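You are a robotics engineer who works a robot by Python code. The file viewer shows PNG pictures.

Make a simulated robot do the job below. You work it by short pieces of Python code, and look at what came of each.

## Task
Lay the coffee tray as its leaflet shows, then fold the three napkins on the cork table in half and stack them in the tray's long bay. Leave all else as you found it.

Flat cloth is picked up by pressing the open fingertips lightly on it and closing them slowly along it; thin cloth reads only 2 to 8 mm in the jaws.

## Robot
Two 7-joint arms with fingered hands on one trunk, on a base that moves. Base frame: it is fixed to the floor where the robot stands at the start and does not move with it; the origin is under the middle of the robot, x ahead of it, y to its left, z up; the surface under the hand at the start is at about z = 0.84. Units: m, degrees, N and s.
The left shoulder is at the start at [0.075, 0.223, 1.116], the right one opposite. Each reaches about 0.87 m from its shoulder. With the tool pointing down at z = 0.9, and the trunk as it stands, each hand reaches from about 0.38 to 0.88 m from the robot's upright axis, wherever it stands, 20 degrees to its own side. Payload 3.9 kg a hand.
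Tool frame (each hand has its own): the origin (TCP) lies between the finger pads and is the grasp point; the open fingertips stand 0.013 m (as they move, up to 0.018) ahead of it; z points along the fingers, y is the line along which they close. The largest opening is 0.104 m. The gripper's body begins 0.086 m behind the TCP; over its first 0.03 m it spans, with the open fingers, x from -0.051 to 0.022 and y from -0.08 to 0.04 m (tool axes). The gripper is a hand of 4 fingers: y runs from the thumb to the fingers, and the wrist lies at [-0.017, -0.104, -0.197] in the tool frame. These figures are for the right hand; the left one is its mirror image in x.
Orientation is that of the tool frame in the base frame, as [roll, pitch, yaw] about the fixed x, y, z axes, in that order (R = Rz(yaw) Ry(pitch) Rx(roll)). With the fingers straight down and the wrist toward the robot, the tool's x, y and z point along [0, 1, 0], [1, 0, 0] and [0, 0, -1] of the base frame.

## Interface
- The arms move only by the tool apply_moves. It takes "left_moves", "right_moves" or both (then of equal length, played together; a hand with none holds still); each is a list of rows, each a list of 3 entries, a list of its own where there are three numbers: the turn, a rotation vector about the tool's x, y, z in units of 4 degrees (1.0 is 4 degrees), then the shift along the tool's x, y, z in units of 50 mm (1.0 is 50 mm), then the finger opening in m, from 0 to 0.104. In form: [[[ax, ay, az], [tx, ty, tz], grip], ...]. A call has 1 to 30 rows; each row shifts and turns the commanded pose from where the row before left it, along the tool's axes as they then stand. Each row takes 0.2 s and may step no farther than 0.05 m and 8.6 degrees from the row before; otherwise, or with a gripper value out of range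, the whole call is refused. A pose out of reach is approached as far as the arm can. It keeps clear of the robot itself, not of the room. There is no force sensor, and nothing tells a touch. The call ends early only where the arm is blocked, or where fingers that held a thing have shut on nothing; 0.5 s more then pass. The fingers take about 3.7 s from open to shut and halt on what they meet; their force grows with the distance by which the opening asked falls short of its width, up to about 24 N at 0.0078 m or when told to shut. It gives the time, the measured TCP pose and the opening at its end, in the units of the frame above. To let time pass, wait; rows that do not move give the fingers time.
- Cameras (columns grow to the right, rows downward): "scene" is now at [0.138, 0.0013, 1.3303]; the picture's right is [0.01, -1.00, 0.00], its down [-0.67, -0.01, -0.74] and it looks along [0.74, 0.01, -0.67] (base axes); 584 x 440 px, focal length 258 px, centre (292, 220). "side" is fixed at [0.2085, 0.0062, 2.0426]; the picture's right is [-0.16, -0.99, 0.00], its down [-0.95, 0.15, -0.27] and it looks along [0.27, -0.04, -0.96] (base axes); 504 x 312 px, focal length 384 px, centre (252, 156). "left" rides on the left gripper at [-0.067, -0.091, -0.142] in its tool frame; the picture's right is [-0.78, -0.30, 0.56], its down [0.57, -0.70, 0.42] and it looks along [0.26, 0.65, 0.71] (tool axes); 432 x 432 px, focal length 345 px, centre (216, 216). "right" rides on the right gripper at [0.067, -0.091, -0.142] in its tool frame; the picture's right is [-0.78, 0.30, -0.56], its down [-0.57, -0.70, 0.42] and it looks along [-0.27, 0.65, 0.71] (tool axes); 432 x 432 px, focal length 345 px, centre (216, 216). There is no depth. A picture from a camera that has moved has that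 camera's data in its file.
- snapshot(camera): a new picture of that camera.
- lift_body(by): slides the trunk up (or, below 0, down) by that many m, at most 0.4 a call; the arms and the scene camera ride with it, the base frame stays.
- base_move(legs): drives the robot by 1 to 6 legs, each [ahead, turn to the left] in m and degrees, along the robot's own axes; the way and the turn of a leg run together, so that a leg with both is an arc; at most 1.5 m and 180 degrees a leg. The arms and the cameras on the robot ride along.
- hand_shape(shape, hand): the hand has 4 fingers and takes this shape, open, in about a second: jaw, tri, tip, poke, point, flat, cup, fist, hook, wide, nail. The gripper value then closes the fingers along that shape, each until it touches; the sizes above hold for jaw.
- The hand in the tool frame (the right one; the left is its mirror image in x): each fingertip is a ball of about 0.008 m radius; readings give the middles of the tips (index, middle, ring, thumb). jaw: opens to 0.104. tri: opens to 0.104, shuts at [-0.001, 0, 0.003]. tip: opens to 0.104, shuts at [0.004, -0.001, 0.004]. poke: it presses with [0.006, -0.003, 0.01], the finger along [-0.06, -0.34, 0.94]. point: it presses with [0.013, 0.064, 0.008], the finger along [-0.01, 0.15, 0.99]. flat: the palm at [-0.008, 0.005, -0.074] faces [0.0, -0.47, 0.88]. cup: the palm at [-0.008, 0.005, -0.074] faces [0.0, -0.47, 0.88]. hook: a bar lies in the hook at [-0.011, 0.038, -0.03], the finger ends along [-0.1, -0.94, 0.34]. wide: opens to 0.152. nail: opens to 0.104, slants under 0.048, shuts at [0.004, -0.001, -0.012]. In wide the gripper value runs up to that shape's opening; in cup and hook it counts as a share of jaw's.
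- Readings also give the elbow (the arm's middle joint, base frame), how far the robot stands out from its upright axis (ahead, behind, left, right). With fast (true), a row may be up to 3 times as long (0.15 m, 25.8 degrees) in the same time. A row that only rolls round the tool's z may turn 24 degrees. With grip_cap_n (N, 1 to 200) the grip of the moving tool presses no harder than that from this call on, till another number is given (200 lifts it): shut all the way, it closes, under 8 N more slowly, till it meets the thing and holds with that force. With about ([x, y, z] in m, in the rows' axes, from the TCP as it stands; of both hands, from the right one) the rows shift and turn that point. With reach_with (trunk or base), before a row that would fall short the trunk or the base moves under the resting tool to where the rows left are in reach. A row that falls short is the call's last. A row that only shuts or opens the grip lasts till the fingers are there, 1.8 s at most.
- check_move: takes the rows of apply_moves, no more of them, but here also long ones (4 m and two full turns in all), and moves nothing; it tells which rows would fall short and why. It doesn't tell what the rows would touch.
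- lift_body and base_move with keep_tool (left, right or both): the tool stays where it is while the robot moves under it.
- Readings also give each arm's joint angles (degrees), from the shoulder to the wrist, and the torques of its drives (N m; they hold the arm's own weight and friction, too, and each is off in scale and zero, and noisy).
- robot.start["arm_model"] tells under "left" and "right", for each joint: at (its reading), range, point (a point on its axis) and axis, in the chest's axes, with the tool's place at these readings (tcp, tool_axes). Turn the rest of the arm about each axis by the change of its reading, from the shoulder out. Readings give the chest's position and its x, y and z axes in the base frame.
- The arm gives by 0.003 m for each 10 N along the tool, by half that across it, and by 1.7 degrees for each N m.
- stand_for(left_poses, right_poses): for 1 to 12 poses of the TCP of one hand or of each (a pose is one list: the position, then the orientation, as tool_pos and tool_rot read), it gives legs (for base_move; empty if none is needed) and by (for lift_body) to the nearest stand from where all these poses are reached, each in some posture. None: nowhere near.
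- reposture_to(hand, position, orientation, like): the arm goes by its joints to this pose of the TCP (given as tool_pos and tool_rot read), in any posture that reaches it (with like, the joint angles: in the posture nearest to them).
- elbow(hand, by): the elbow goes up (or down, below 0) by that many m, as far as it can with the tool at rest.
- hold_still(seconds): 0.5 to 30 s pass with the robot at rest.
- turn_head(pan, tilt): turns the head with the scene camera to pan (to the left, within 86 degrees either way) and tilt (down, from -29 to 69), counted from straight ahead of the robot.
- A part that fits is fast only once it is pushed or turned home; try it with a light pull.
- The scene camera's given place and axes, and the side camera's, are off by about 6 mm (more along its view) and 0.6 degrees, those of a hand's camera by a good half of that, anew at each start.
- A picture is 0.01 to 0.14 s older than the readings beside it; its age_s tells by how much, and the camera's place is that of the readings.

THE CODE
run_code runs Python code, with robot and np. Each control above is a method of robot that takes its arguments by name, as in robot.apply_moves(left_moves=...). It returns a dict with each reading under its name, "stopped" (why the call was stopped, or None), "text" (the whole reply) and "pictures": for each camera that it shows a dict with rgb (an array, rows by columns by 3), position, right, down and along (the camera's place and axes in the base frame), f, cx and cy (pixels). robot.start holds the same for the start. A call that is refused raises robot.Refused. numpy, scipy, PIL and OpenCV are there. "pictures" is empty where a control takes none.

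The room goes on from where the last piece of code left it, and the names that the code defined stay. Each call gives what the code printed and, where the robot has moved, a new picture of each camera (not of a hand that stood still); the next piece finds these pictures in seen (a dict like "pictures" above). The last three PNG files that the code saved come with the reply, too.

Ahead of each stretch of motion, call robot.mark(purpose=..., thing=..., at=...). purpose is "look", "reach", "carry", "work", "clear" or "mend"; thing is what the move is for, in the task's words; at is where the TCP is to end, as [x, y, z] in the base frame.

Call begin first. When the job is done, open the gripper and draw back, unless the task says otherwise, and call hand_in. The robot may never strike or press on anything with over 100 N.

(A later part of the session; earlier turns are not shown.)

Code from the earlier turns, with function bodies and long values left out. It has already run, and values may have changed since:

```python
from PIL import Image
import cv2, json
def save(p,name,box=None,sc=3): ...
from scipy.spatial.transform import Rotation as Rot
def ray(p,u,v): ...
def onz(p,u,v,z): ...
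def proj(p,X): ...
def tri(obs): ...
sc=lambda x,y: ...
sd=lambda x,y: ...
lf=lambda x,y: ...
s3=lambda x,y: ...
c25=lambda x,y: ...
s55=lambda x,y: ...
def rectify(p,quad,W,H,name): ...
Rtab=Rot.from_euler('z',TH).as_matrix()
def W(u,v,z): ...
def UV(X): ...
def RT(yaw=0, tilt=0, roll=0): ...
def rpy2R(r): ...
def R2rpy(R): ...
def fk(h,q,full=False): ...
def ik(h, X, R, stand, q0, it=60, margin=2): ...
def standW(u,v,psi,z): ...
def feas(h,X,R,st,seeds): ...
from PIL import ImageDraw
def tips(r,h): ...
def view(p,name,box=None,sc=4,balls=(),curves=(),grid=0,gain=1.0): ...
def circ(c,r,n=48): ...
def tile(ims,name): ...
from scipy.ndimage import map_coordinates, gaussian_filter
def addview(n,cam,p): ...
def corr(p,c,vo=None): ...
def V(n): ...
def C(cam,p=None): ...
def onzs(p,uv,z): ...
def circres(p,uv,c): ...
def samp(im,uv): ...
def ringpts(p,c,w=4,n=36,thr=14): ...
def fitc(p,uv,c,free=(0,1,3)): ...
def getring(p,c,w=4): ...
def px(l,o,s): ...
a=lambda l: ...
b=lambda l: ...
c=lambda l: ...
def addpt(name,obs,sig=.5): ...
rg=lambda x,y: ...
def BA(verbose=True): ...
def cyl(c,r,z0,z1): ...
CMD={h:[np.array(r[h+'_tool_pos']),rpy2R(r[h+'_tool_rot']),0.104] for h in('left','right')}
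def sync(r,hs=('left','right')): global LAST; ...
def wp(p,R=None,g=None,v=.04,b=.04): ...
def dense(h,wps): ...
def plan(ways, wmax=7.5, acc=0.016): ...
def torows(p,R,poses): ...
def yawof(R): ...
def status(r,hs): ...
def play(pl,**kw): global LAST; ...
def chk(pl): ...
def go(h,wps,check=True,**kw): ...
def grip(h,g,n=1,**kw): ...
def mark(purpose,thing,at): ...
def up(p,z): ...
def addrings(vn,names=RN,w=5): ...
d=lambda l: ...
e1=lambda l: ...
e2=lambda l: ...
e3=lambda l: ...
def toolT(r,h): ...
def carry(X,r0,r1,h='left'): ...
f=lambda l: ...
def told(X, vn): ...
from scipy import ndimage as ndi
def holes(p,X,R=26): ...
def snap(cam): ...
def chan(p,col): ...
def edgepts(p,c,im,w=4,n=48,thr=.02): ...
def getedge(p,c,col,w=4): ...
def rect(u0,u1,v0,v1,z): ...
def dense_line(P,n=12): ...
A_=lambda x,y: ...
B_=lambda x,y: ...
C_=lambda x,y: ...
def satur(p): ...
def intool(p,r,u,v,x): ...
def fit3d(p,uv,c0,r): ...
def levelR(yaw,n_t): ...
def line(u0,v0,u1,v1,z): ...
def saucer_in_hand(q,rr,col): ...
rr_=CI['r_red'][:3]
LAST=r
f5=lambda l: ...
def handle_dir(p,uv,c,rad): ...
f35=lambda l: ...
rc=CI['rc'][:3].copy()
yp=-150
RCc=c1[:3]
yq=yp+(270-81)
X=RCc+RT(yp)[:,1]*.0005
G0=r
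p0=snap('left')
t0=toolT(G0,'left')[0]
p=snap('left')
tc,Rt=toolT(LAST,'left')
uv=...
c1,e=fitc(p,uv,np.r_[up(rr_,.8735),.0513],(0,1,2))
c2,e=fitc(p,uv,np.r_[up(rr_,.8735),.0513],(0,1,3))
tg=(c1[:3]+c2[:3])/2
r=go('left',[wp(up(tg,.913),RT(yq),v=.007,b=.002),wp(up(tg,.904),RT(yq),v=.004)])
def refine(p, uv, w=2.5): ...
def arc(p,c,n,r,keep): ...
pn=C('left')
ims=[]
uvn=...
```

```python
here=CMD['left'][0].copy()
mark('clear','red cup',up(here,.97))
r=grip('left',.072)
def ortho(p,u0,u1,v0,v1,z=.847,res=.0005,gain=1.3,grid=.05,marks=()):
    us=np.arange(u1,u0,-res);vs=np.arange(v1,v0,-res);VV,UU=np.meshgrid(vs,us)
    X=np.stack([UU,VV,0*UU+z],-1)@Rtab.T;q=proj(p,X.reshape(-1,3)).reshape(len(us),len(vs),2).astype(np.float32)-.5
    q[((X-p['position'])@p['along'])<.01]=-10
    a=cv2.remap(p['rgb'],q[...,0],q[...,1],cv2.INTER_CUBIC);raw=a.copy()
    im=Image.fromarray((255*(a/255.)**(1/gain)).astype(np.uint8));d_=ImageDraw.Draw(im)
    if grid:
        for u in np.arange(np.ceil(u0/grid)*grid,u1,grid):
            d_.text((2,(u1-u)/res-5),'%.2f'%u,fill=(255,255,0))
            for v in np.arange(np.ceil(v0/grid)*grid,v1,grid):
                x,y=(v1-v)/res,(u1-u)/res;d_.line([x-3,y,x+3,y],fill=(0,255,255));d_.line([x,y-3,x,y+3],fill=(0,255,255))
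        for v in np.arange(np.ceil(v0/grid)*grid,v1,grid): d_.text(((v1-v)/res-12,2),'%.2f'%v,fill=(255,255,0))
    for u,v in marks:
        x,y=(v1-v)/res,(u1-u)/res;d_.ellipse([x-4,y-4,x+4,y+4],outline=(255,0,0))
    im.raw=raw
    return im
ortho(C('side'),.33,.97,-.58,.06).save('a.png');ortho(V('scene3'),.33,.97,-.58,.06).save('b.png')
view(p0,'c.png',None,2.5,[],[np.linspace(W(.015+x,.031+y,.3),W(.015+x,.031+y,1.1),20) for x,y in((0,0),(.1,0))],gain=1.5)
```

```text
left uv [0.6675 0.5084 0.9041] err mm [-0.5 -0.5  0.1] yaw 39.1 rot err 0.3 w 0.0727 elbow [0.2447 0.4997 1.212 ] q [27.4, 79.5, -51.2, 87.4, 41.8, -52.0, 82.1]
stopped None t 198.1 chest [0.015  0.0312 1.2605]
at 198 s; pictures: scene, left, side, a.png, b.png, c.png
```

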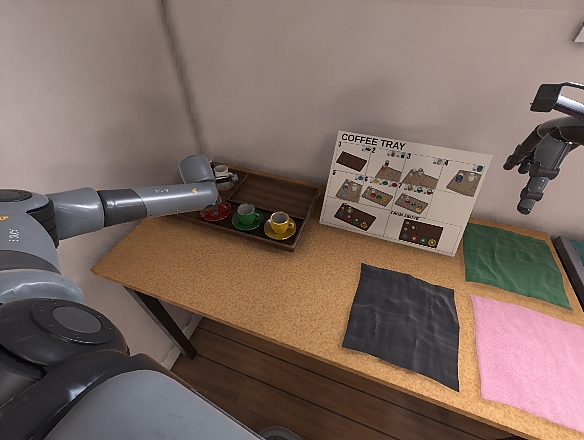

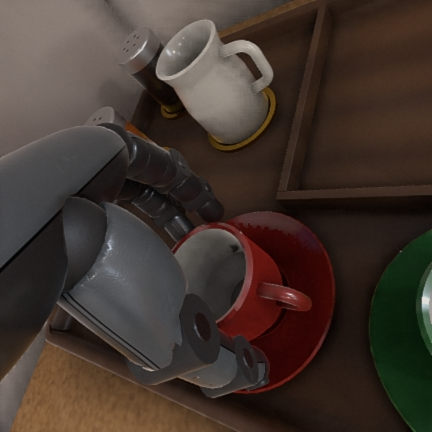

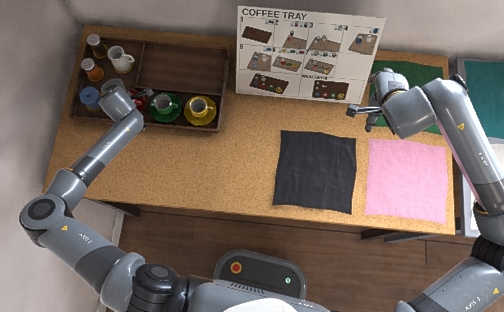

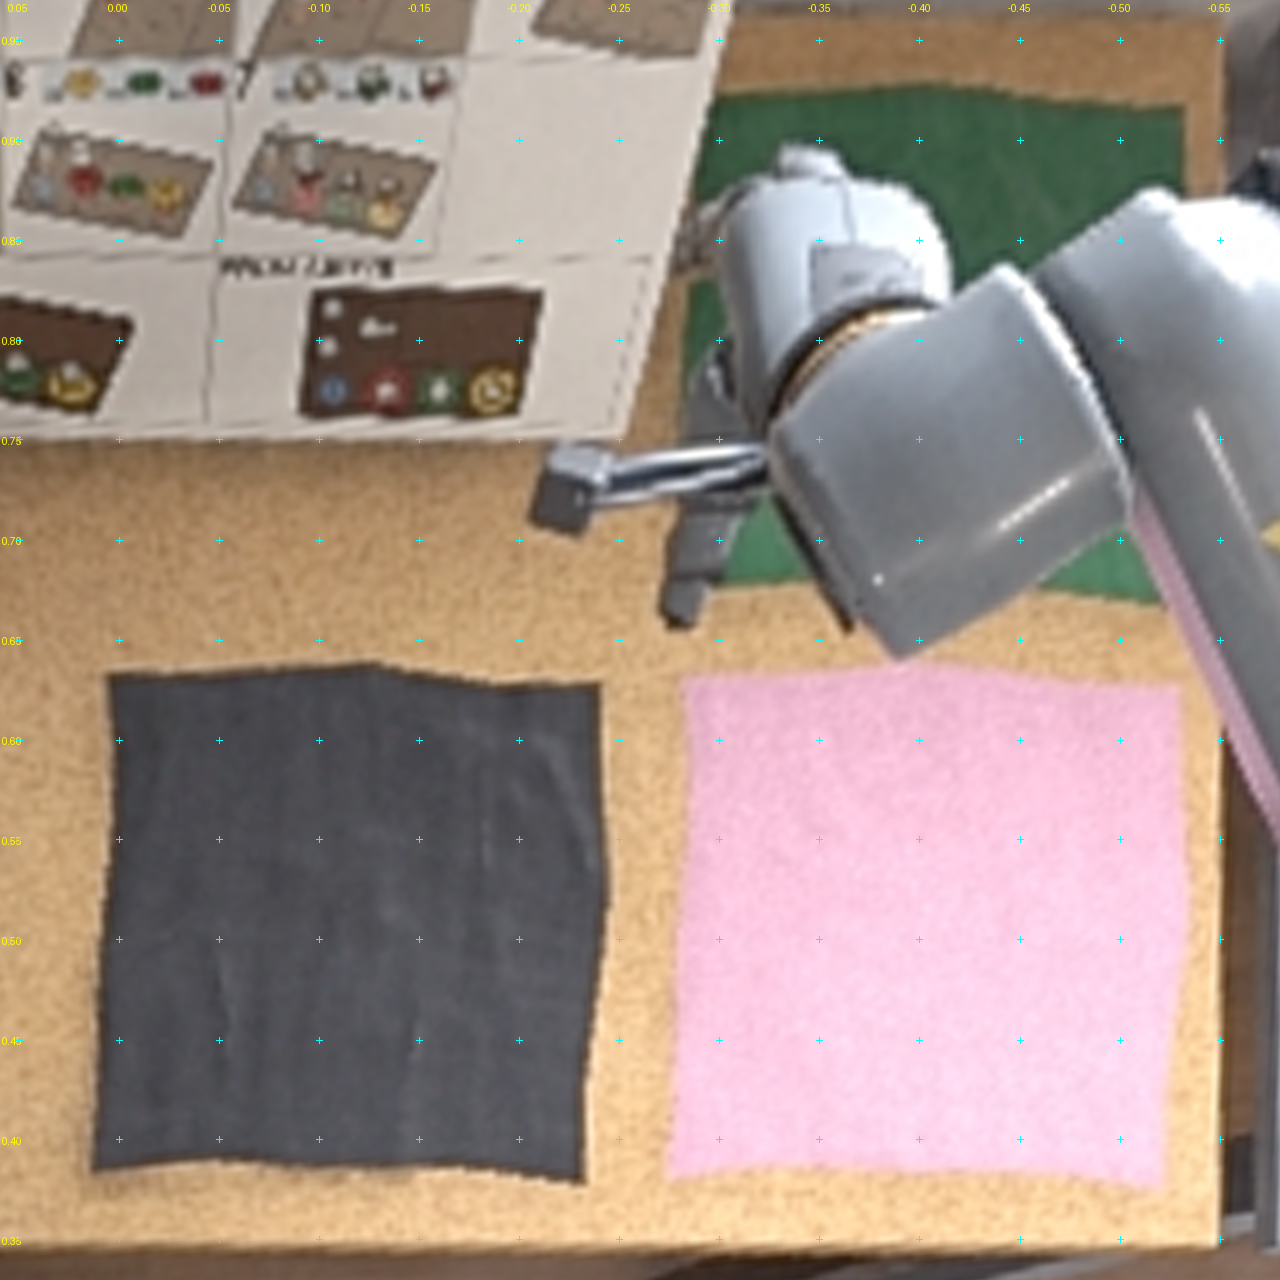

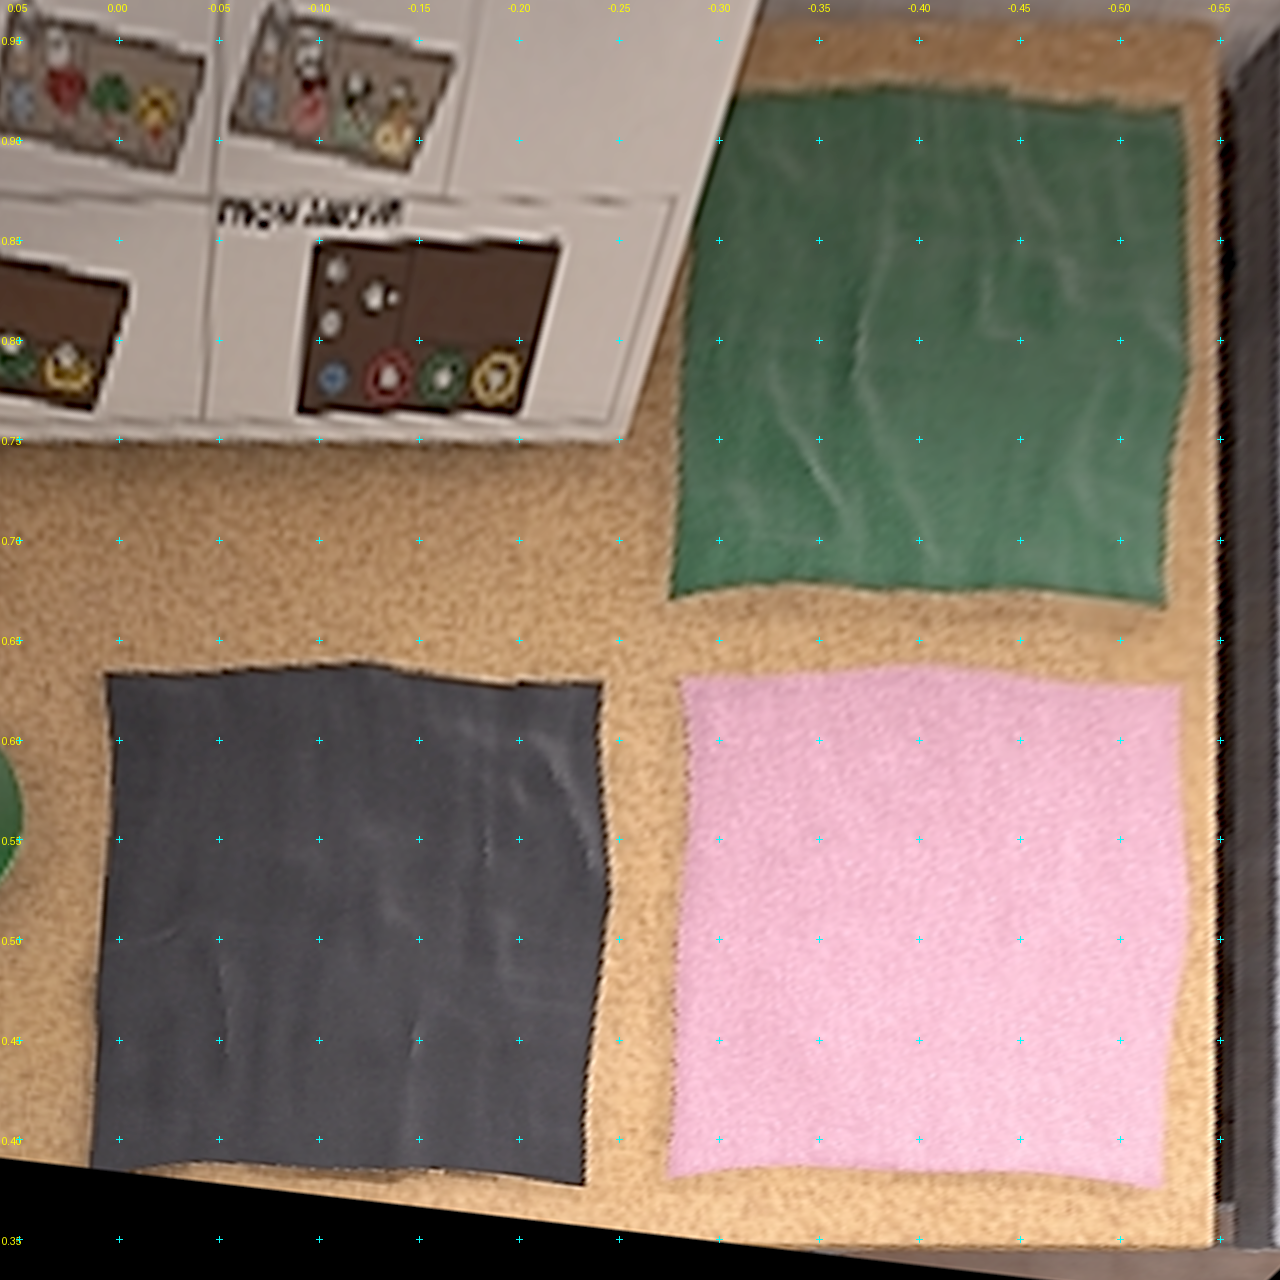

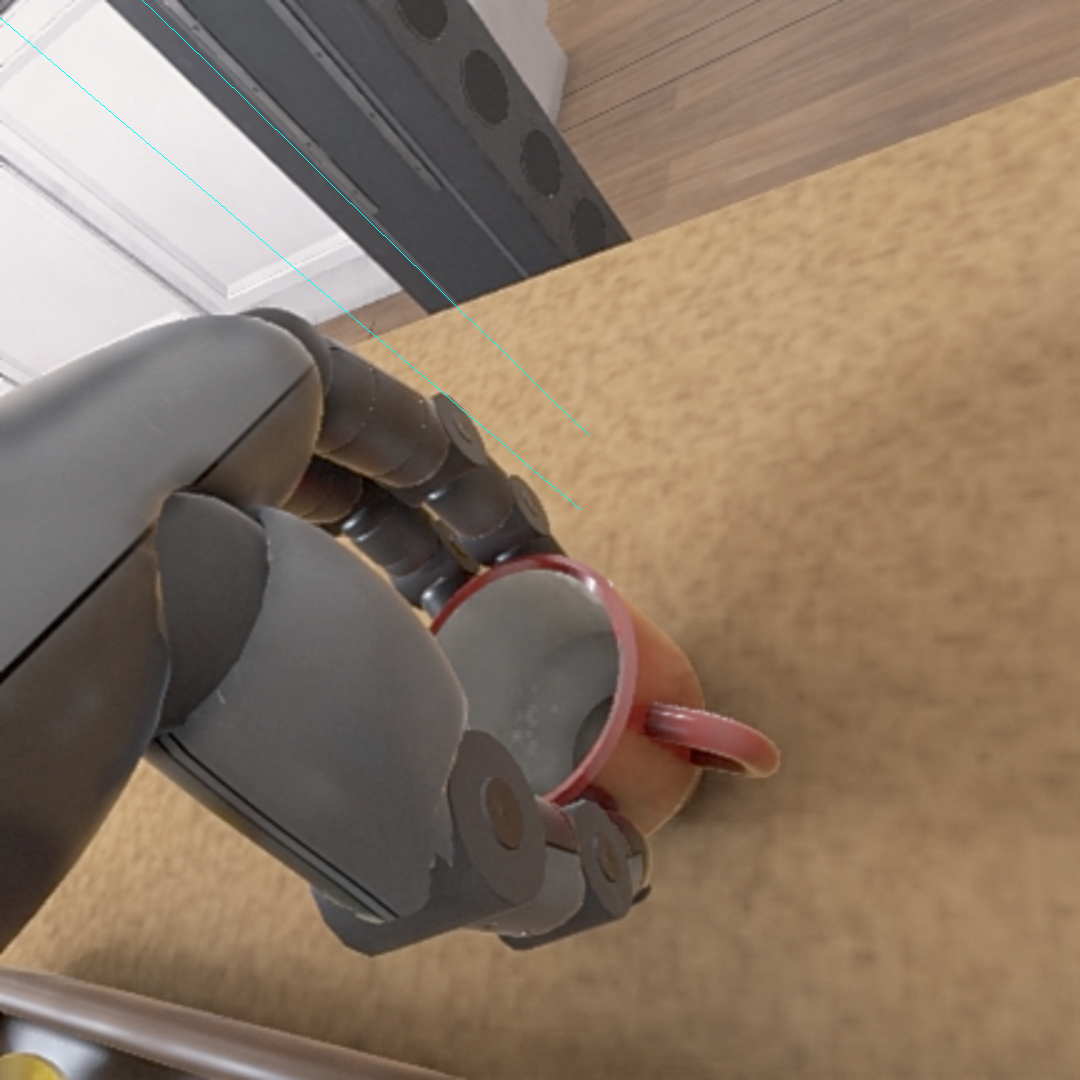

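```python
mark('clear','red cup',W(0.6675,0.5084,0.975))
pL0=CMD['left'][0].copy()
go('left',[wp(up(pL0,0.975),g=0.072,v=.03)])
mark('reach','black napkin',W(0.510,-0.026,0.90))
r=robot.hand_shape(shape='tri',hand='right');sync(r,['right']);CMD['right'][2]=0.104
print(r['right_fingertips'],r['left_fingertips'])
pl=plan({'left':[wp(W(0.56,0.25,1.0),RT(10),0.06,v=.045,b=.1),wp(W(0.510,-0.02,0.97),RT(-10),0.05,v=.045),wp(W(0.510,-0.026,0.90),RT(-10),0.05,v=.03)],
         'right':[wp(W(0.54,-0.20,1.08),RT(3),0.07),wp(W(0.506,-0.212,0.97),RT(10),0.05),wp(W(0.506,-0.210,0.90),RT(10),0.05)]})
print(len(pl['left']),chk(pl))
```

```text
left uv [0.6675 0.5086 0.9751] err mm [-0.6 -0.3  0.1] yaw 39.0 rot err 0.3 w 0.0727 elbow [0.2364 0.508  1.2518] q [30.6, 87.3, -49.0, 94.1, 49.7, -56.7, 78.9]
stopped None t 199.5 chest [0.0153 0.031  1.26  ]
[[0.0119, 0.0593, 0.0033], [-0.0108, 0.0604, 0.0043], [-0.0303, -0.0072, -0.0484], [-0.0002, -0.0602, 0.0009]] [[-0.0106, 0.0433, 0.0035], [0.0107, 0.0437, 0.0042], [0.0295, -0.0068, -0.0543], [-0.0002, -0.0446, 0.003]]
17 True
at 200 s; pictures: scene, left, side
```

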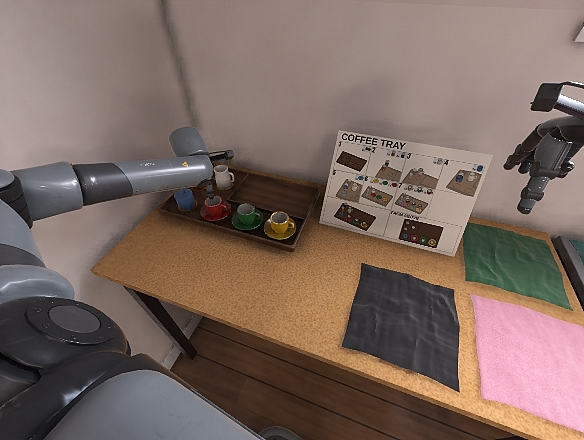

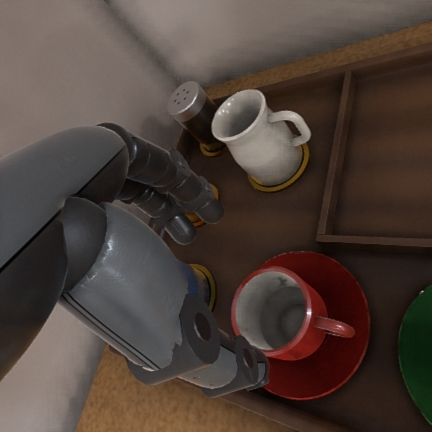

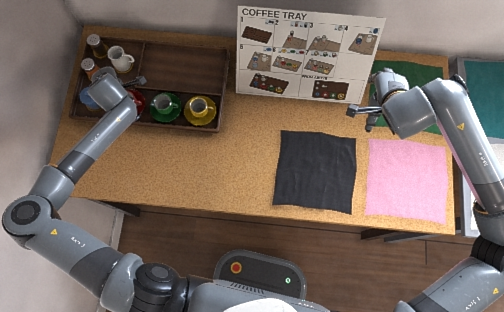

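```python
V_black0={'scene':C('scene'),'side':C('side')}
r=play(pl)
```

```text
left uv [ 0.5107 -0.0266  0.9006] err mm [ 0.7 -0.6  0.6] yaw -9.8 rot err 0.3 w 0.0506 elbow [0.3446 0.3504 1.108 ] q [44.7, 39.9, -75.6, 116.2, 14.6, -80.8, 86.2]
right uv [ 0.5057 -0.2099  0.9004] err mm [-0.3  0.1  0.4] yaw 9.8 rot err 0.3 w 0.0498 elbow [ 0.1565 -0.4643  1.1831] q [33.4, 69.6, -48.7, 110.0, -130.5, 48.8, -144.0]
stopped None t 204.2 chest [0.015  0.031  1.2609]
at 204 s; pictures: scene, right, left, side
```

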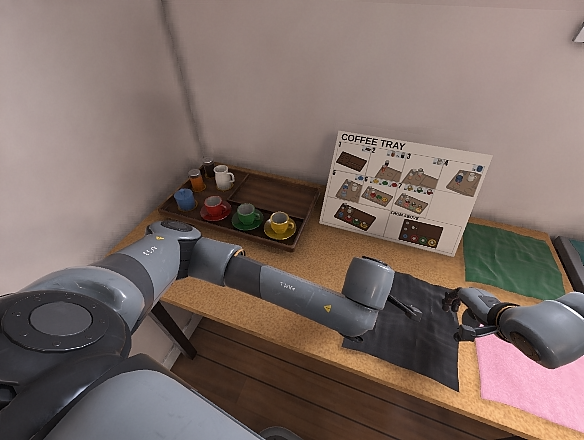

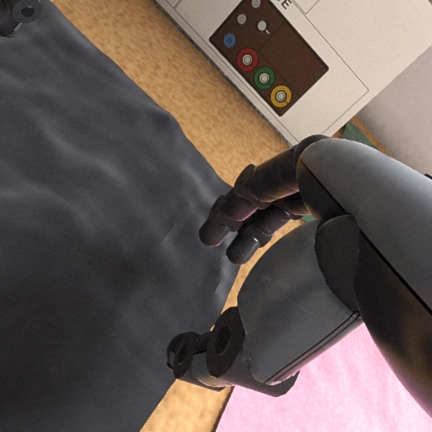

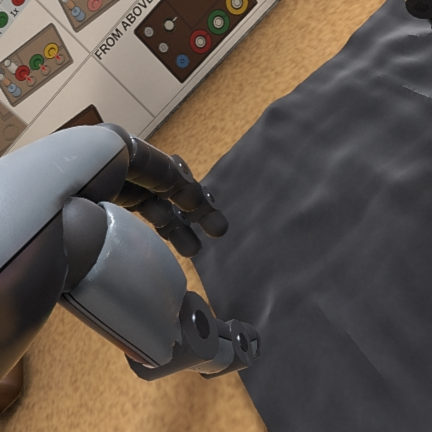

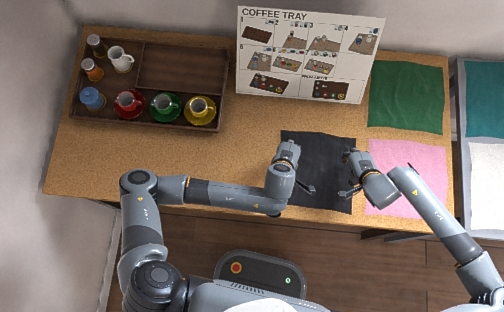

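```python
pL=C('left');pR=C('right');pS=C('scene');pD=C('side')
mk=[(0.633,0.006),(0.628,-0.241),(0.378,-0.232),(0.385,0.013),(0.51,-0.026),(0.506,-0.21)]
a=ortho(pL,0.35,0.68,-0.28,0.05,z=.847,res=.0006,gain=1.6,marks=mk)
b=ortho(pR,0.35,0.68,-0.28,0.05,z=.847,res=.0006,gain=1.6,marks=mk)
c=ortho(V_black0['scene'],0.35,0.68,-0.28,0.05,z=.847,res=.0006,gain=1.6,marks=mk)
d=ortho(V_black0['side'],0.35,0.68,-0.28,0.05,z=.847,res=.0006,gain=1.6,marks=mk)
im=Image.new('RGB',(a.width*2,a.height*2))
for i,x in enumerate([a,b,c,d]): im.paste(x,((i%2)*a.width,(i//2)*a.height))
im.save('o.png')
print(LAST['left_fingertips'],LAST['right_fingertips'])
print(LAST['left_joint torques'],LAST['right_joint torques'])
```

```text
[[-0.0107, 0.0326, 0.0041], [0.0105, 0.0329, 0.004], [0.0295, -0.0068, -0.0543], [-0.0003, -0.0341, 0.0032]] [[0.0099, 0.0332, 0.004], [-0.0113, 0.0333, 0.0037], [-0.0301, -0.0069, -0.0535], [0.001, -0.0342, 0.0027]]
[11.86, 1.17, 8.71, 4.2, -1.48, 0.01, 0.04] [9.25, 12.35, 7.0, 3.36, 0.5, -0.54, -0.04]
at 204 s; pictures: o.png
```

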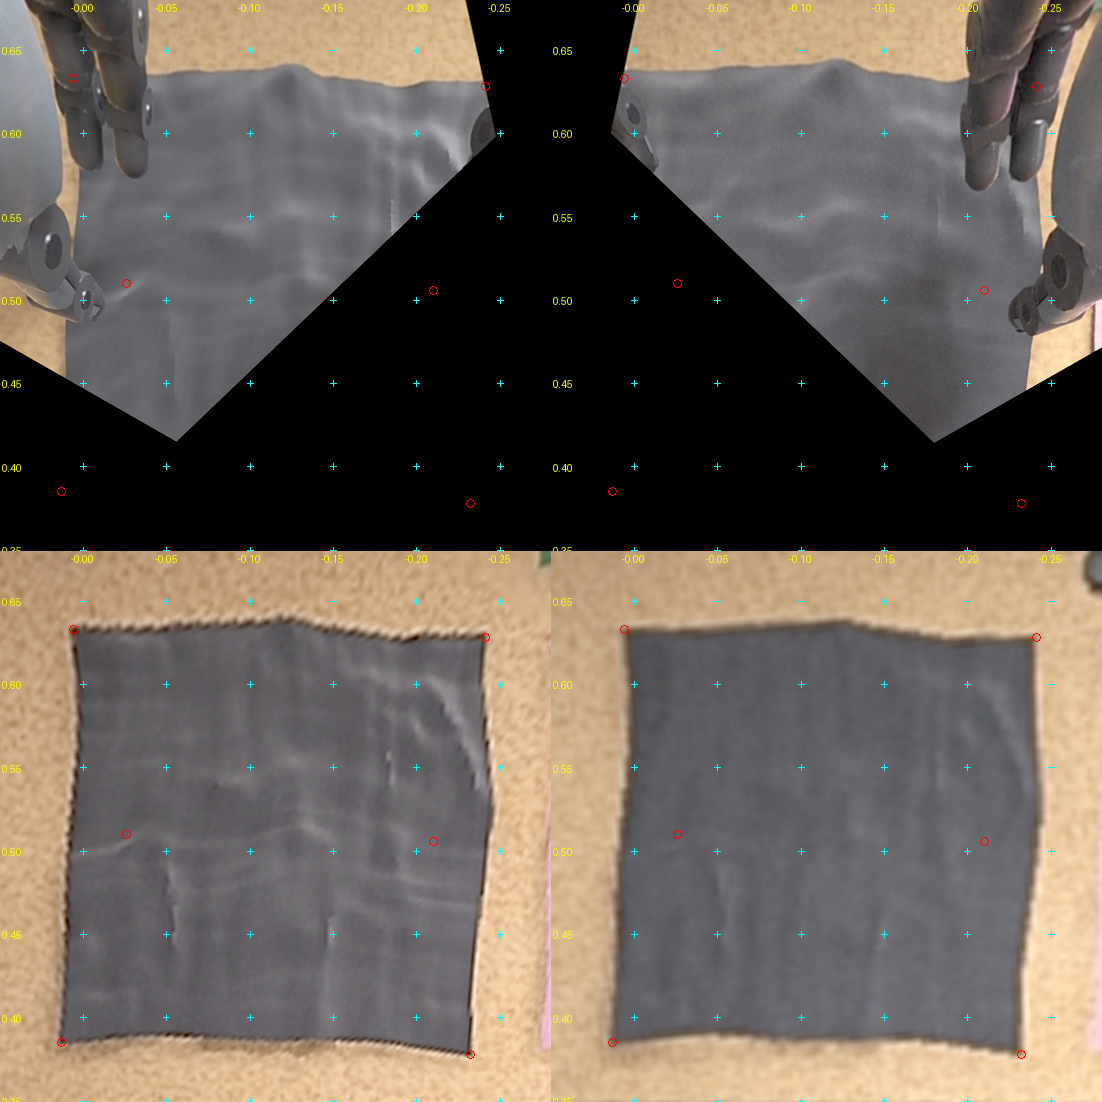

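```python
pl=plan({'left':[wp(W(0.512,-0.026,0.859),RT(-10),0.05,v=.015)],'right':[wp(W(0.5065,-0.209,0.859),RT(10),0.05,v=.015)]})
r=play(pl,grip_cap_n=200)
print(r['left_fingertips'],r['right_fingertips'])
print(r['left_joint torques'],r['right_joint torques'])
```

```text
left uv [ 0.5129 -0.0268  0.8597] err mm [ 0.9 -0.8  0.7] yaw -9.7 rot err 0.4 w 0.0506 elbow [0.3374 0.3455 1.097 ] q [43.0, 38.3, -78.6, 110.6, 11.0, -75.9, 87.9]
right uv [ 0.506  -0.2084  0.8585] err mm [-0.5  0.6 -0.5] yaw 9.8 rot err 0.3 w 0.0498 elbow [ 0.1584 -0.4557  1.1631] q [31.6, 65.8, -51.2, 105.9, -135.4, 45.6, -143.3]
stopped None t 205.5 chest [0.0151 0.0311 1.2609]
[[-0.0107, 0.0326, 0.0041], [0.0105, 0.0329, 0.004], [0.0295, -0.0068, -0.0543], [-0.0003, -0.0341, 0.0032]] [[0.0099, 0.0332, 0.004], [-0.0113, 0.0333, 0.0037], [-0.0301, -0.0069, -0.0535], [0.001, -0.0342, 0.0027]]
[11.36, 0.61, 8.48, 4.24, -1.5, -0.21, 0.11] [9.58, 10.41, 6.92, 3.63, 0.54, -0.54, -0.16]
at 205 s; pictures: scene, right, left, side
```

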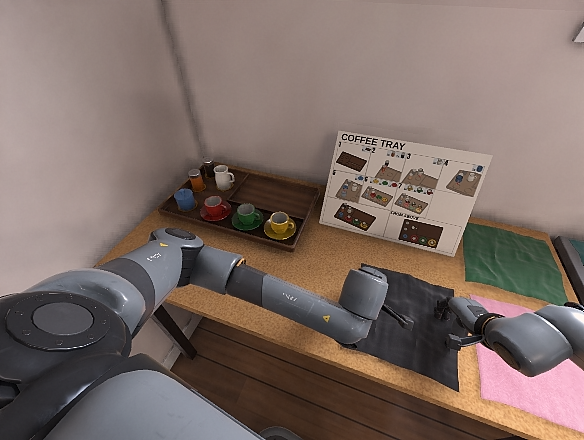

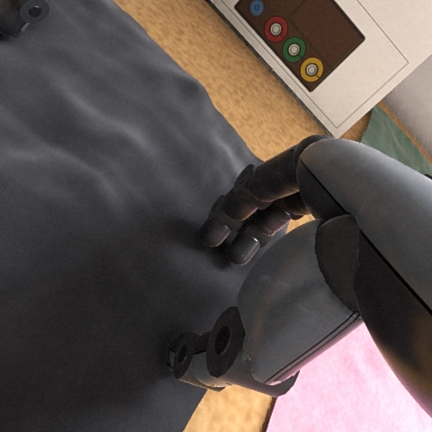

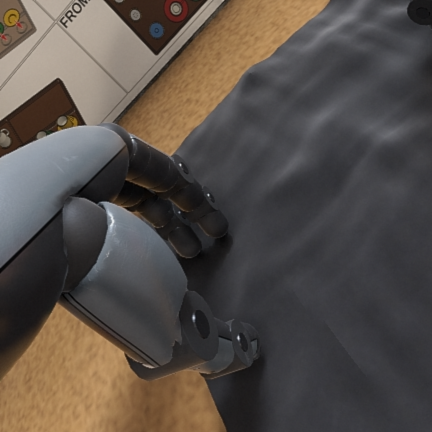

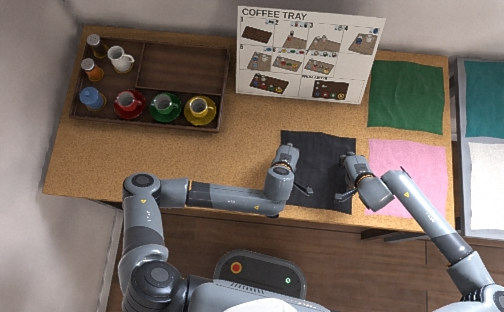

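```python
def zerr(r,h): return 1000*(r[h+'_tool_pos'][2]-CMD[h][0][2])
def step_down(dz):
    return play({h:[(CMD[h][0]-[0,0,dz[h]],CMD[h][1],CMD[h][2])] for h in dz})
r=step_down({'left':.0025,'right':.0025})
print(r['left_fingertips'],r['right_fingertips'])
print(r['left_joint torques'],r['right_joint torques'])
```

```text
left uv [ 0.5131 -0.027   0.8571] err mm [ 1.1 -1.   0.6] yaw -9.7 rot err 0.4 w 0.0506 elbow [0.3377 0.3453 1.0959] q [42.8, 38.1, -78.8, 110.1, 10.8, -75.6, 88.0]
right uv [ 0.506  -0.2081  0.8566] err mm [-0.5  0.9  0.1] yaw 9.8 rot err 0.3 w 0.0498 elbow [ 0.1586 -0.4555  1.1621] q [31.5, 65.5, -51.3, 105.7, -135.7, 45.4, -143.2]
stopped None t 206.0 chest [0.015  0.0311 1.261 ]
[[-0.0107, 0.0326, 0.0041], [0.0105, 0.0329, 0.004], [0.0295, -0.0068, -0.0543], [-0.0003, -0.0341, 0.0032]] [[0.0099, 0.0332, 0.004], [-0.0113, 0.0333, 0.0037], [-0.0301, -0.0069, -0.0535], [0.001, -0.0342, 0.0027]]
[11.34, 0.48, 8.24, 4.1, -1.44, -0.01, 0.02] [9.12, 11.59, 6.86, 4.12, 0.49, -0.46, -0.03]
at 206 s; pictures: scene, side
```

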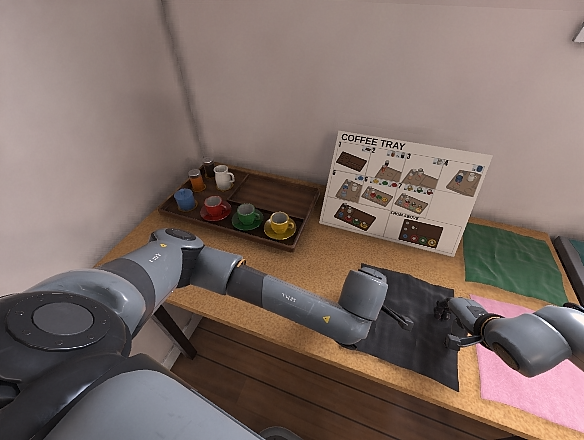

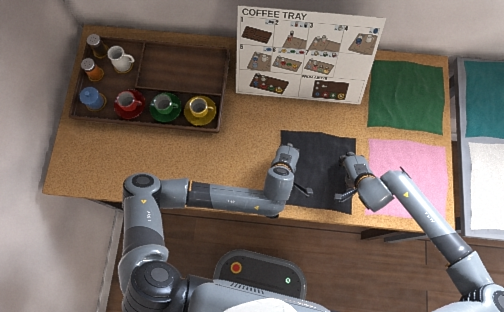

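```python
r=step_down({'left':.002,'right':.002})
print(r['left_fingertips'],r['right_fingertips'])
print(r['left_joint torques'],r['right_joint torques'])
a=snap('left');b=snap('right')
ia=view(a,None,(130,170,300,400),3.5,gain=1.8);ib=view(b,None,(132,170,302,400),3.5,gain=1.8)
im=Image.new('RGB',(ia.width*2,ia.height));im.paste(ia,(0,0));im.paste(ib,(ia.width,0));im.save('t.png')
```

```text
left uv [ 0.5132 -0.027   0.8568] err mm [ 1.2 -1.   2.3] yaw -9.7 rot err 0.5 w 0.0506 elbow [0.3377 0.3453 1.0959] q [42.8, 38.1, -78.8, 110.0, 10.6, -75.5, 88.0]
right uv [ 0.5063 -0.2081  0.8562] err mm [-0.2  0.9  1.7] yaw 9.8 rot err 0.4 w 0.0498 elbow [ 0.1586 -0.4555  1.1611] q [31.4, 65.4, -51.4, 105.6, -136.0, 45.2, -143.2]
stopped None t 206.3 chest [0.0144 0.0313 1.2611]
[[-0.0107, 0.0326, 0.0041], [0.0105, 0.0329, 0.004], [0.0295, -0.0068, -0.0543], [-0.0003, -0.0341, 0.0032]] [[0.0099, 0.0332, 0.004], [-0.0113, 0.0333, 0.0037], [-0.0301, -0.0069, -0.0535], [0.001, -0.0342, 0.0027]]
[9.92, 0.33, 7.44, 3.21, -0.96, 0.12, 0.04] [8.48, 9.74, 5.63, 3.08, 0.57, -0.36, -0.06]
at 206 s; pictures: scene, side, t.png
```

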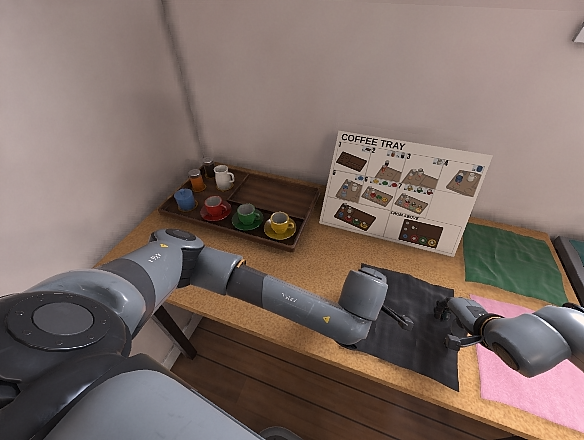

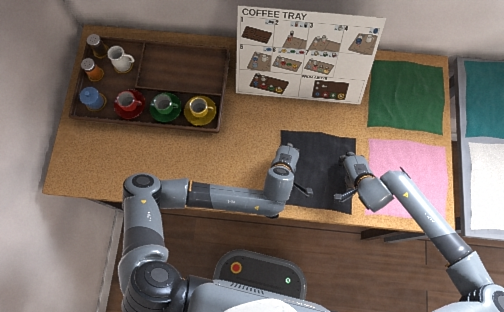

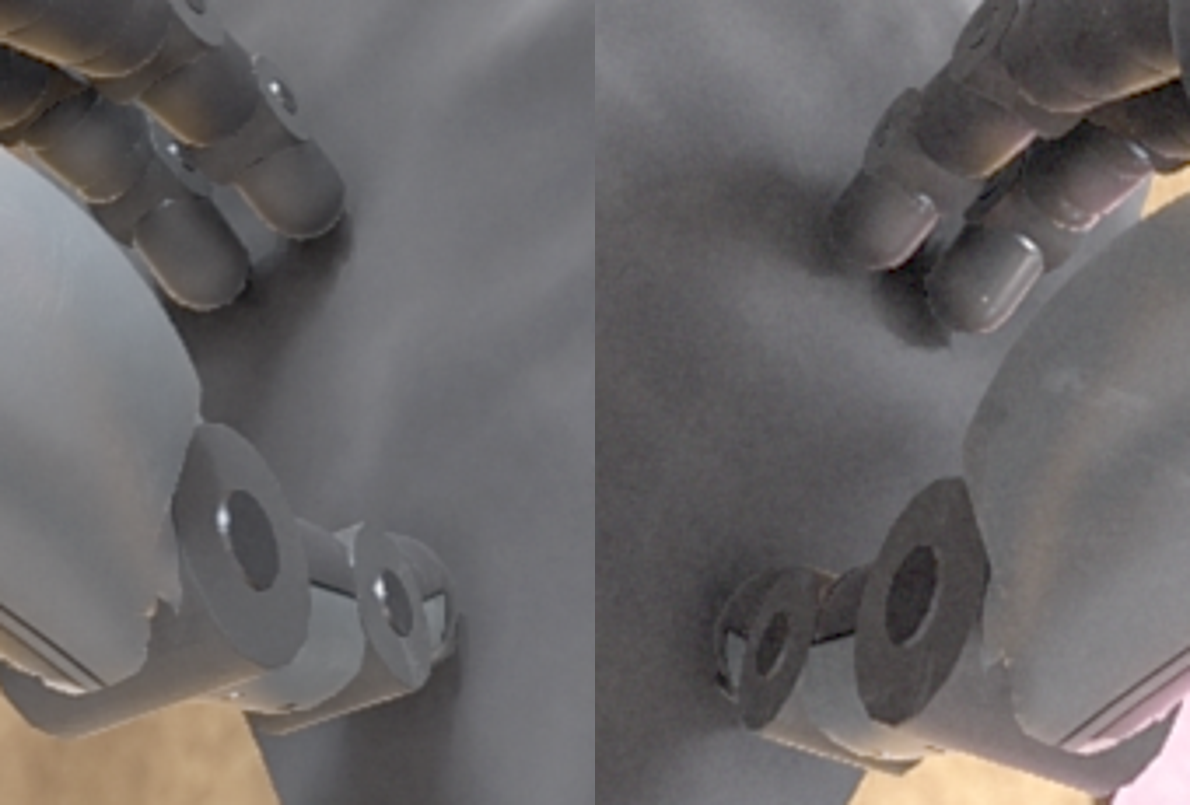

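```python
B0={k:snap(k) for k in ['left','right','scene','side']}
mark('work','black napkin',CMD['left'][0])
def close_seq(gs,hs=('left','right'),**kw):
    return play({h:[(CMD[h][0],CMD[h][1],g) for g in gs] for h in hs},**kw)
r=close_seq([0.046,0.042,0.038])
print(r['left_fingertips'],r['right_fingertips'])
B1={k:snap(k) for k in ['left','right','scene','side']}
def cmp4(A,B,name,box=(0.35,0.68,-0.28,0.05),cams=('left','right','scene'),res=.0007,gain=1.6,z=.847,marks=()):
    ims=[[ortho(P[k],*box,z=z,res=res,gain=gain,marks=marks) for k in cams] for P in (A,B)]
    w,h=ims[0][0].size;im=Image.new('RGB',(w*len(cams),h*2))
    for i in range(2):
        for j in range(len(cams)): im.paste(ims[i][j],(j*w,i*h))
    im.save(name)
cmp4(B0,B1,'o.png',marks=mk)
```

```text
time_s: 208.1
left_tool_pos: [0.4884, -0.1583, 0.8572]
left_tool_rot: [179.7, 0.0, 65.3]
left_width: 0.0395
left_shape: tri
left_fingertips: [[-0.0088, 0.0282, 0.0036], [0.0108, 0.027, 0.0038], [0.0295, -0.0068, -0.0543], [-0.0006, -0.0291, 0.0029]]
left_joint angles: [42.8, 38.1, -78.7, 110.1, 10.7, -75.6, 87.9]
left_joint torques: [11.3, 1.22, 7.53, 3.88, -0.96, -0.2, -0.1]
left_elbow: [0.415, 0.247, 1.095]
right_tool_pos: [0.4344, -0.3312, 0.8561]
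right_tool_rot: [179.9, 0.2, 84.9]
right_width: 0.0405
right_shape: tri
right_fingertips: [[0.0092, 0.0291, 0.0033], [-0.0106, 0.0268, 0.0033], [-0.0301, -0.0069, -0.0535], [-0.0002, -0.0302, 0.003]]
right_joint angles: [31.4, 65.6, -51.4, 105.8, -135.8, 45.4, -143.1]
right_joint torques: [9.55, 11.18, 6.7, 3.73, 0.5, -0.51, -0.12]
right_elbow: [0.036, -0.4811, 1.1621]
left joints allow a turn about the tool's z of: [70.0, -60.0]
right joints allow a turn about the tool's z of: [360.0, -10.0]
trunk travel left (down, up): [-0.714, 0.226]
robot x, y, heading: [0.0206, 0.0274, -22.2]
stands out: [0.58, 0.24, 0.42, 0.54]
chest position: [0.0222, 0.0262, 1.2609]
chest axes: [[0.9247, -0.3807, 0.0001], [0.3807, 0.9247, 0.0001], [-0.0001, -0.0001, 1.0]]
head pan, tilt: [27.0, 44.9]
stopped in row 3 (right hand): the held thing left the tool; the commanded pose is now the measured one
left uv [ 0.5127 -0.0274  0.8572] err mm [ 0.7 -1.4  2.7] yaw -9.8 rot err 0.4 w 0.0395 elbow [0.3375 0.3454 1.095 ] q [42.8, 38.1, -78.7, 110.1, 10.7, -75.6, 87.9]
right uv [ 0.505  -0.2084  0.8561] err mm [-1.5  0.6  1.6] yaw 9.8 rot err 0.3 w 0.0405 elbow [ 0.1585 -0.4557  1.1621] q [31.4, 65.6, -51.4, 105.8, -135.8, 45.4, -143.1]
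stopped stopped in row 3 (right hand): the held thing left the tool; the commanded pose is now the measured one t 208.1 chest [0.0147 0.031  1.2609]
Traceback (most recent call last):
  File "code96", line 5, in <module>
    r=close_seq([0.046,0.042,0.038])
  File "code96", line 4, in close_seq
    return play({h:[(CMD[h][0],CMD[h][1],g) for g in gs] for h in hs},**kw)
  File "code14", line 64, in play
    print(r['text']);status(r,hs);sync(r,hs);raise RuntimeError('move fell short')
                                             ^^^^^^^^^^^^^^^^^^^^^^^^^^^^^^^^^^^^^
RuntimeError: move fell short
at 208 s; pictures: scene, right, left, side
```

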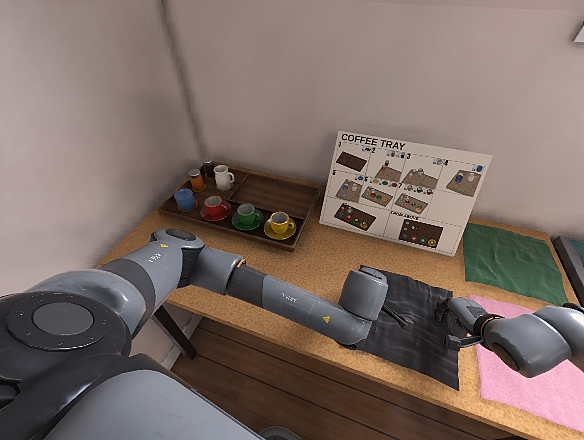

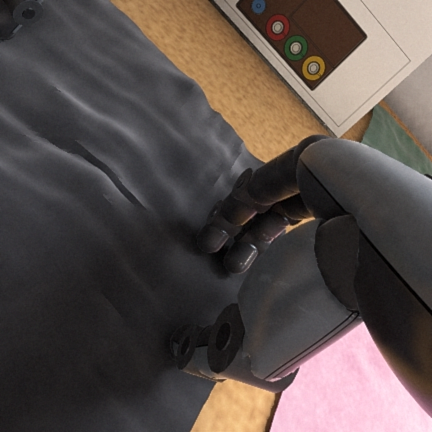

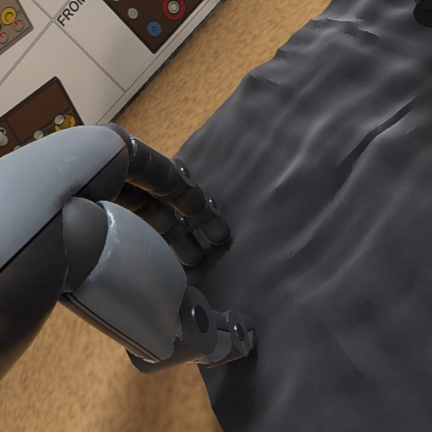

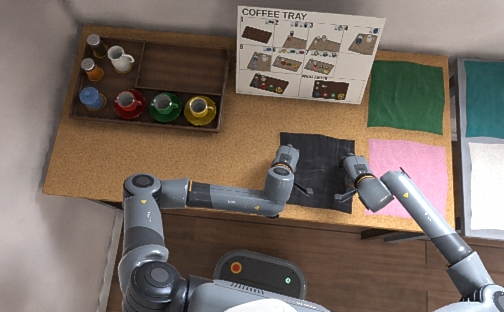

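```python
B1={k:snap(k) for k in ['left','right','scene','side']}
def cmp4(A,B,name,box=(0.35,0.68,-0.28,0.05),cams=('left','right','scene'),res=.0007,gain=1.6,z=.847,marks=()):
    ims=[[ortho(P[k],*box,z=z,res=res,gain=gain,marks=marks) for k in cams] for P in (A,B)]
    w,h=ims[0][0].size;im=Image.new('RGB',(w*len(cams),h*2))
    for i in range(2):
        for j in range(len(cams)): im.paste(ims[i][j],(j*w,i*h))
    im.save(name)
cmp4(B0,B1,'o.png',marks=mk)
cmp4(B0,B1,'o2.png',marks=mk,cams=('scene','side'),res=.0006)
print(CMD)
```

```text
{'left': [array([ 0.4884, -0.1583,  0.8572]), array([[ 0.4179,  0.9085,  0.0048],
       [ 0.9085, -0.4179, -0.0022],
       [-0.    ,  0.0052, -1.    ]]), 0.038], 'right': [array([ 0.4344, -0.3312,  0.8561]), array([[ 0.0889,  0.996 ,  0.0014],
       [ 0.996 , -0.0889, -0.0036],
       [-0.0035,  0.0017, -1.    ]]), 0.038]}
at 208 s; pictures: o.png, o2.png
```

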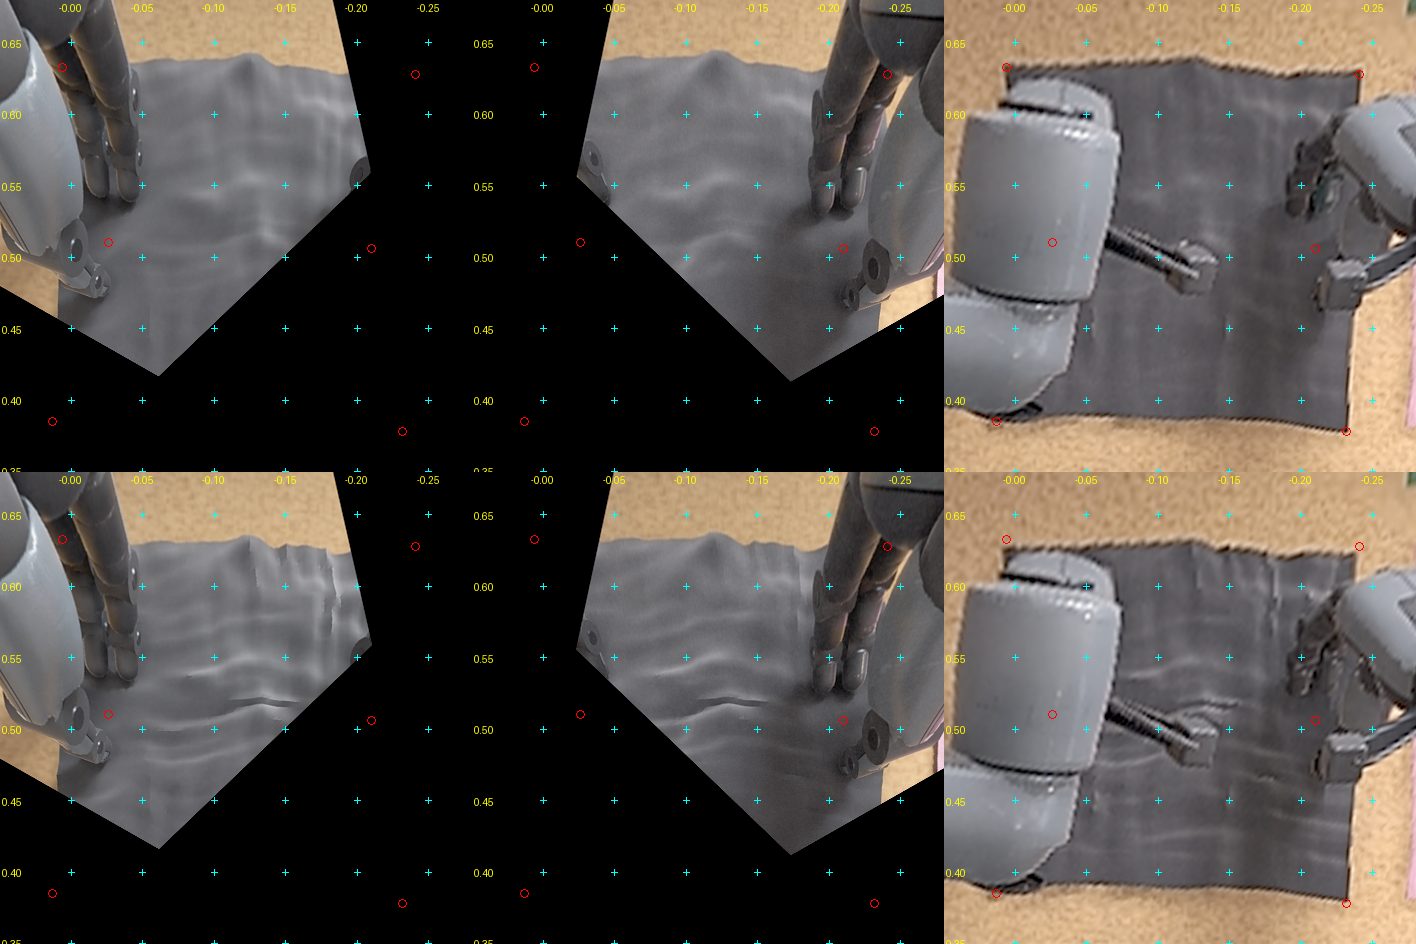

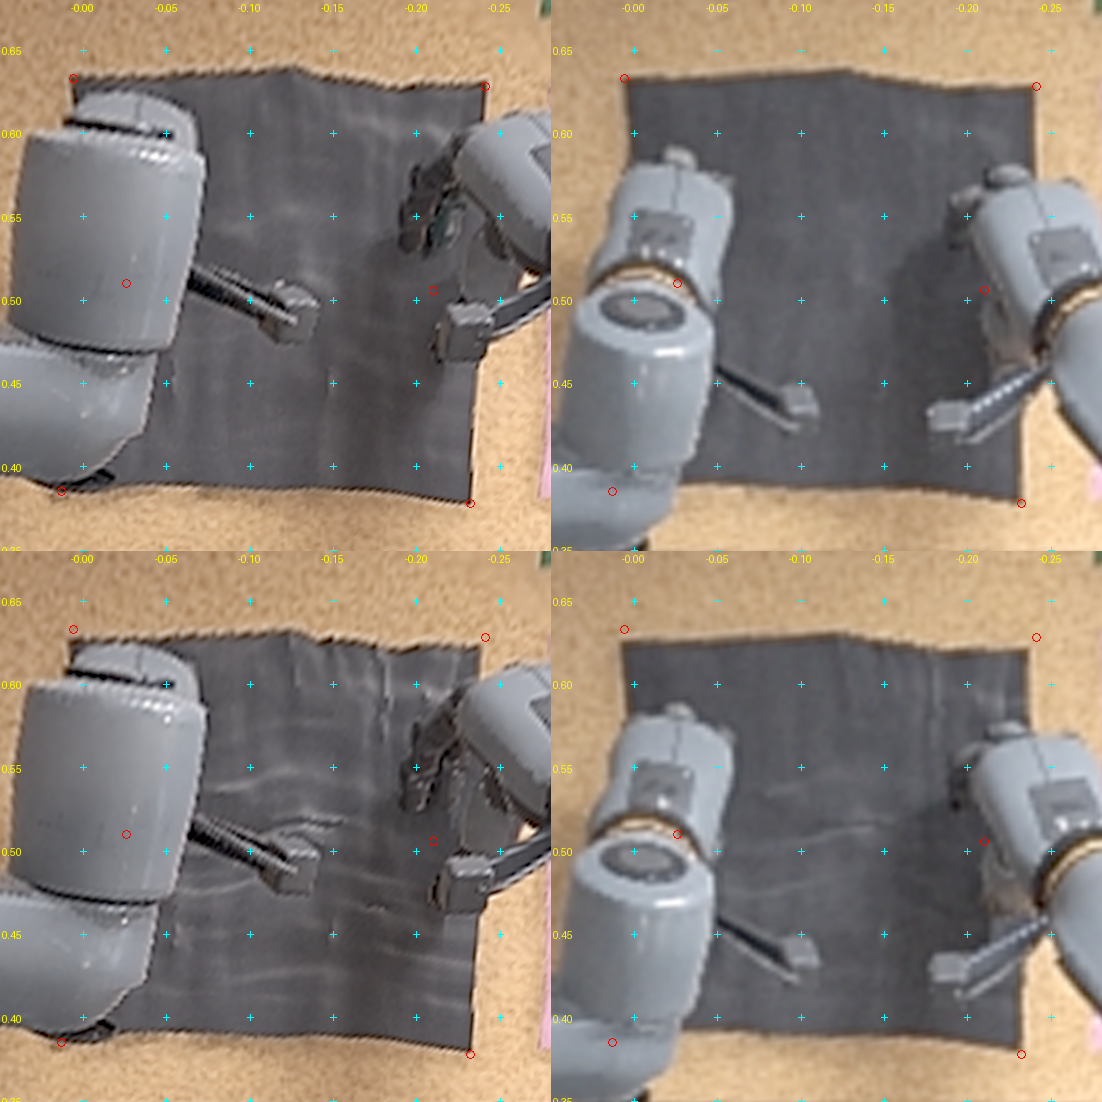

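```python
def close_press(gs,dz0,hs=('left','right'),**kw):
    pl={}
    for h in hs:
        p=CMD[h][0]-[0,0,dz0[h]];rows=[(p.copy(),CMD[h][1],CMD[h][2])] if dz0[h] else []
        for g in gs:
            p=p-[0,0,.00006];rows.append((p.copy(),CMD[h][1],g))
        pl[h]=rows
    return play(pl,**kw)
try:
    r=close_press([0.034,0.030,0.026,0.022],{'left':.0016,'right':.0012})
except RuntimeError as e: print(e)
r=LAST
print(r['left_fingertips'],r['right_fingertips'])
B2={k:snap(k) for k in ['left','right','scene','side']}
cmp4(B1,B2,'o.png',marks=mk)
cmp4(B1,B2,'o2.png',marks=mk,cams=('scene','side'),res=.0006)
```

```text
left uv [ 0.5129 -0.0275  0.8562] err mm [ 0.2 -0.1  0.8] yaw -9.8 rot err 0.1 w 0.0204 elbow [0.3368 0.3451 1.095 ] q [42.7, 37.9, -78.8, 109.8, 10.6, -75.3, 88.0]
right uv [ 0.5056 -0.2075  0.8559] err mm [0.7 0.9 1.2] yaw 9.8 rot err 0.2 w 0.0214 elbow [ 0.1585 -0.4556  1.161 ] q [31.4, 65.4, -51.4, 105.6, -136.0, 45.2, -143.1]
stopped None t 210.9 chest [0.014  0.0314 1.2608]
[[-0.0075, 0.0156, 0.0031], [0.0106, 0.017, 0.0024], [0.0306, -0.0068, -0.0561], [0.0003, -0.0151, 0.0021]] [[0.0077, 0.0192, 0.0038], [-0.0107, 0.0183, 0.0041], [-0.0301, -0.0069, -0.0535], [0.0003, -0.0181, 0.0025]]
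at 211 s; pictures: scene, right, left, side, o.png, o2.png
```

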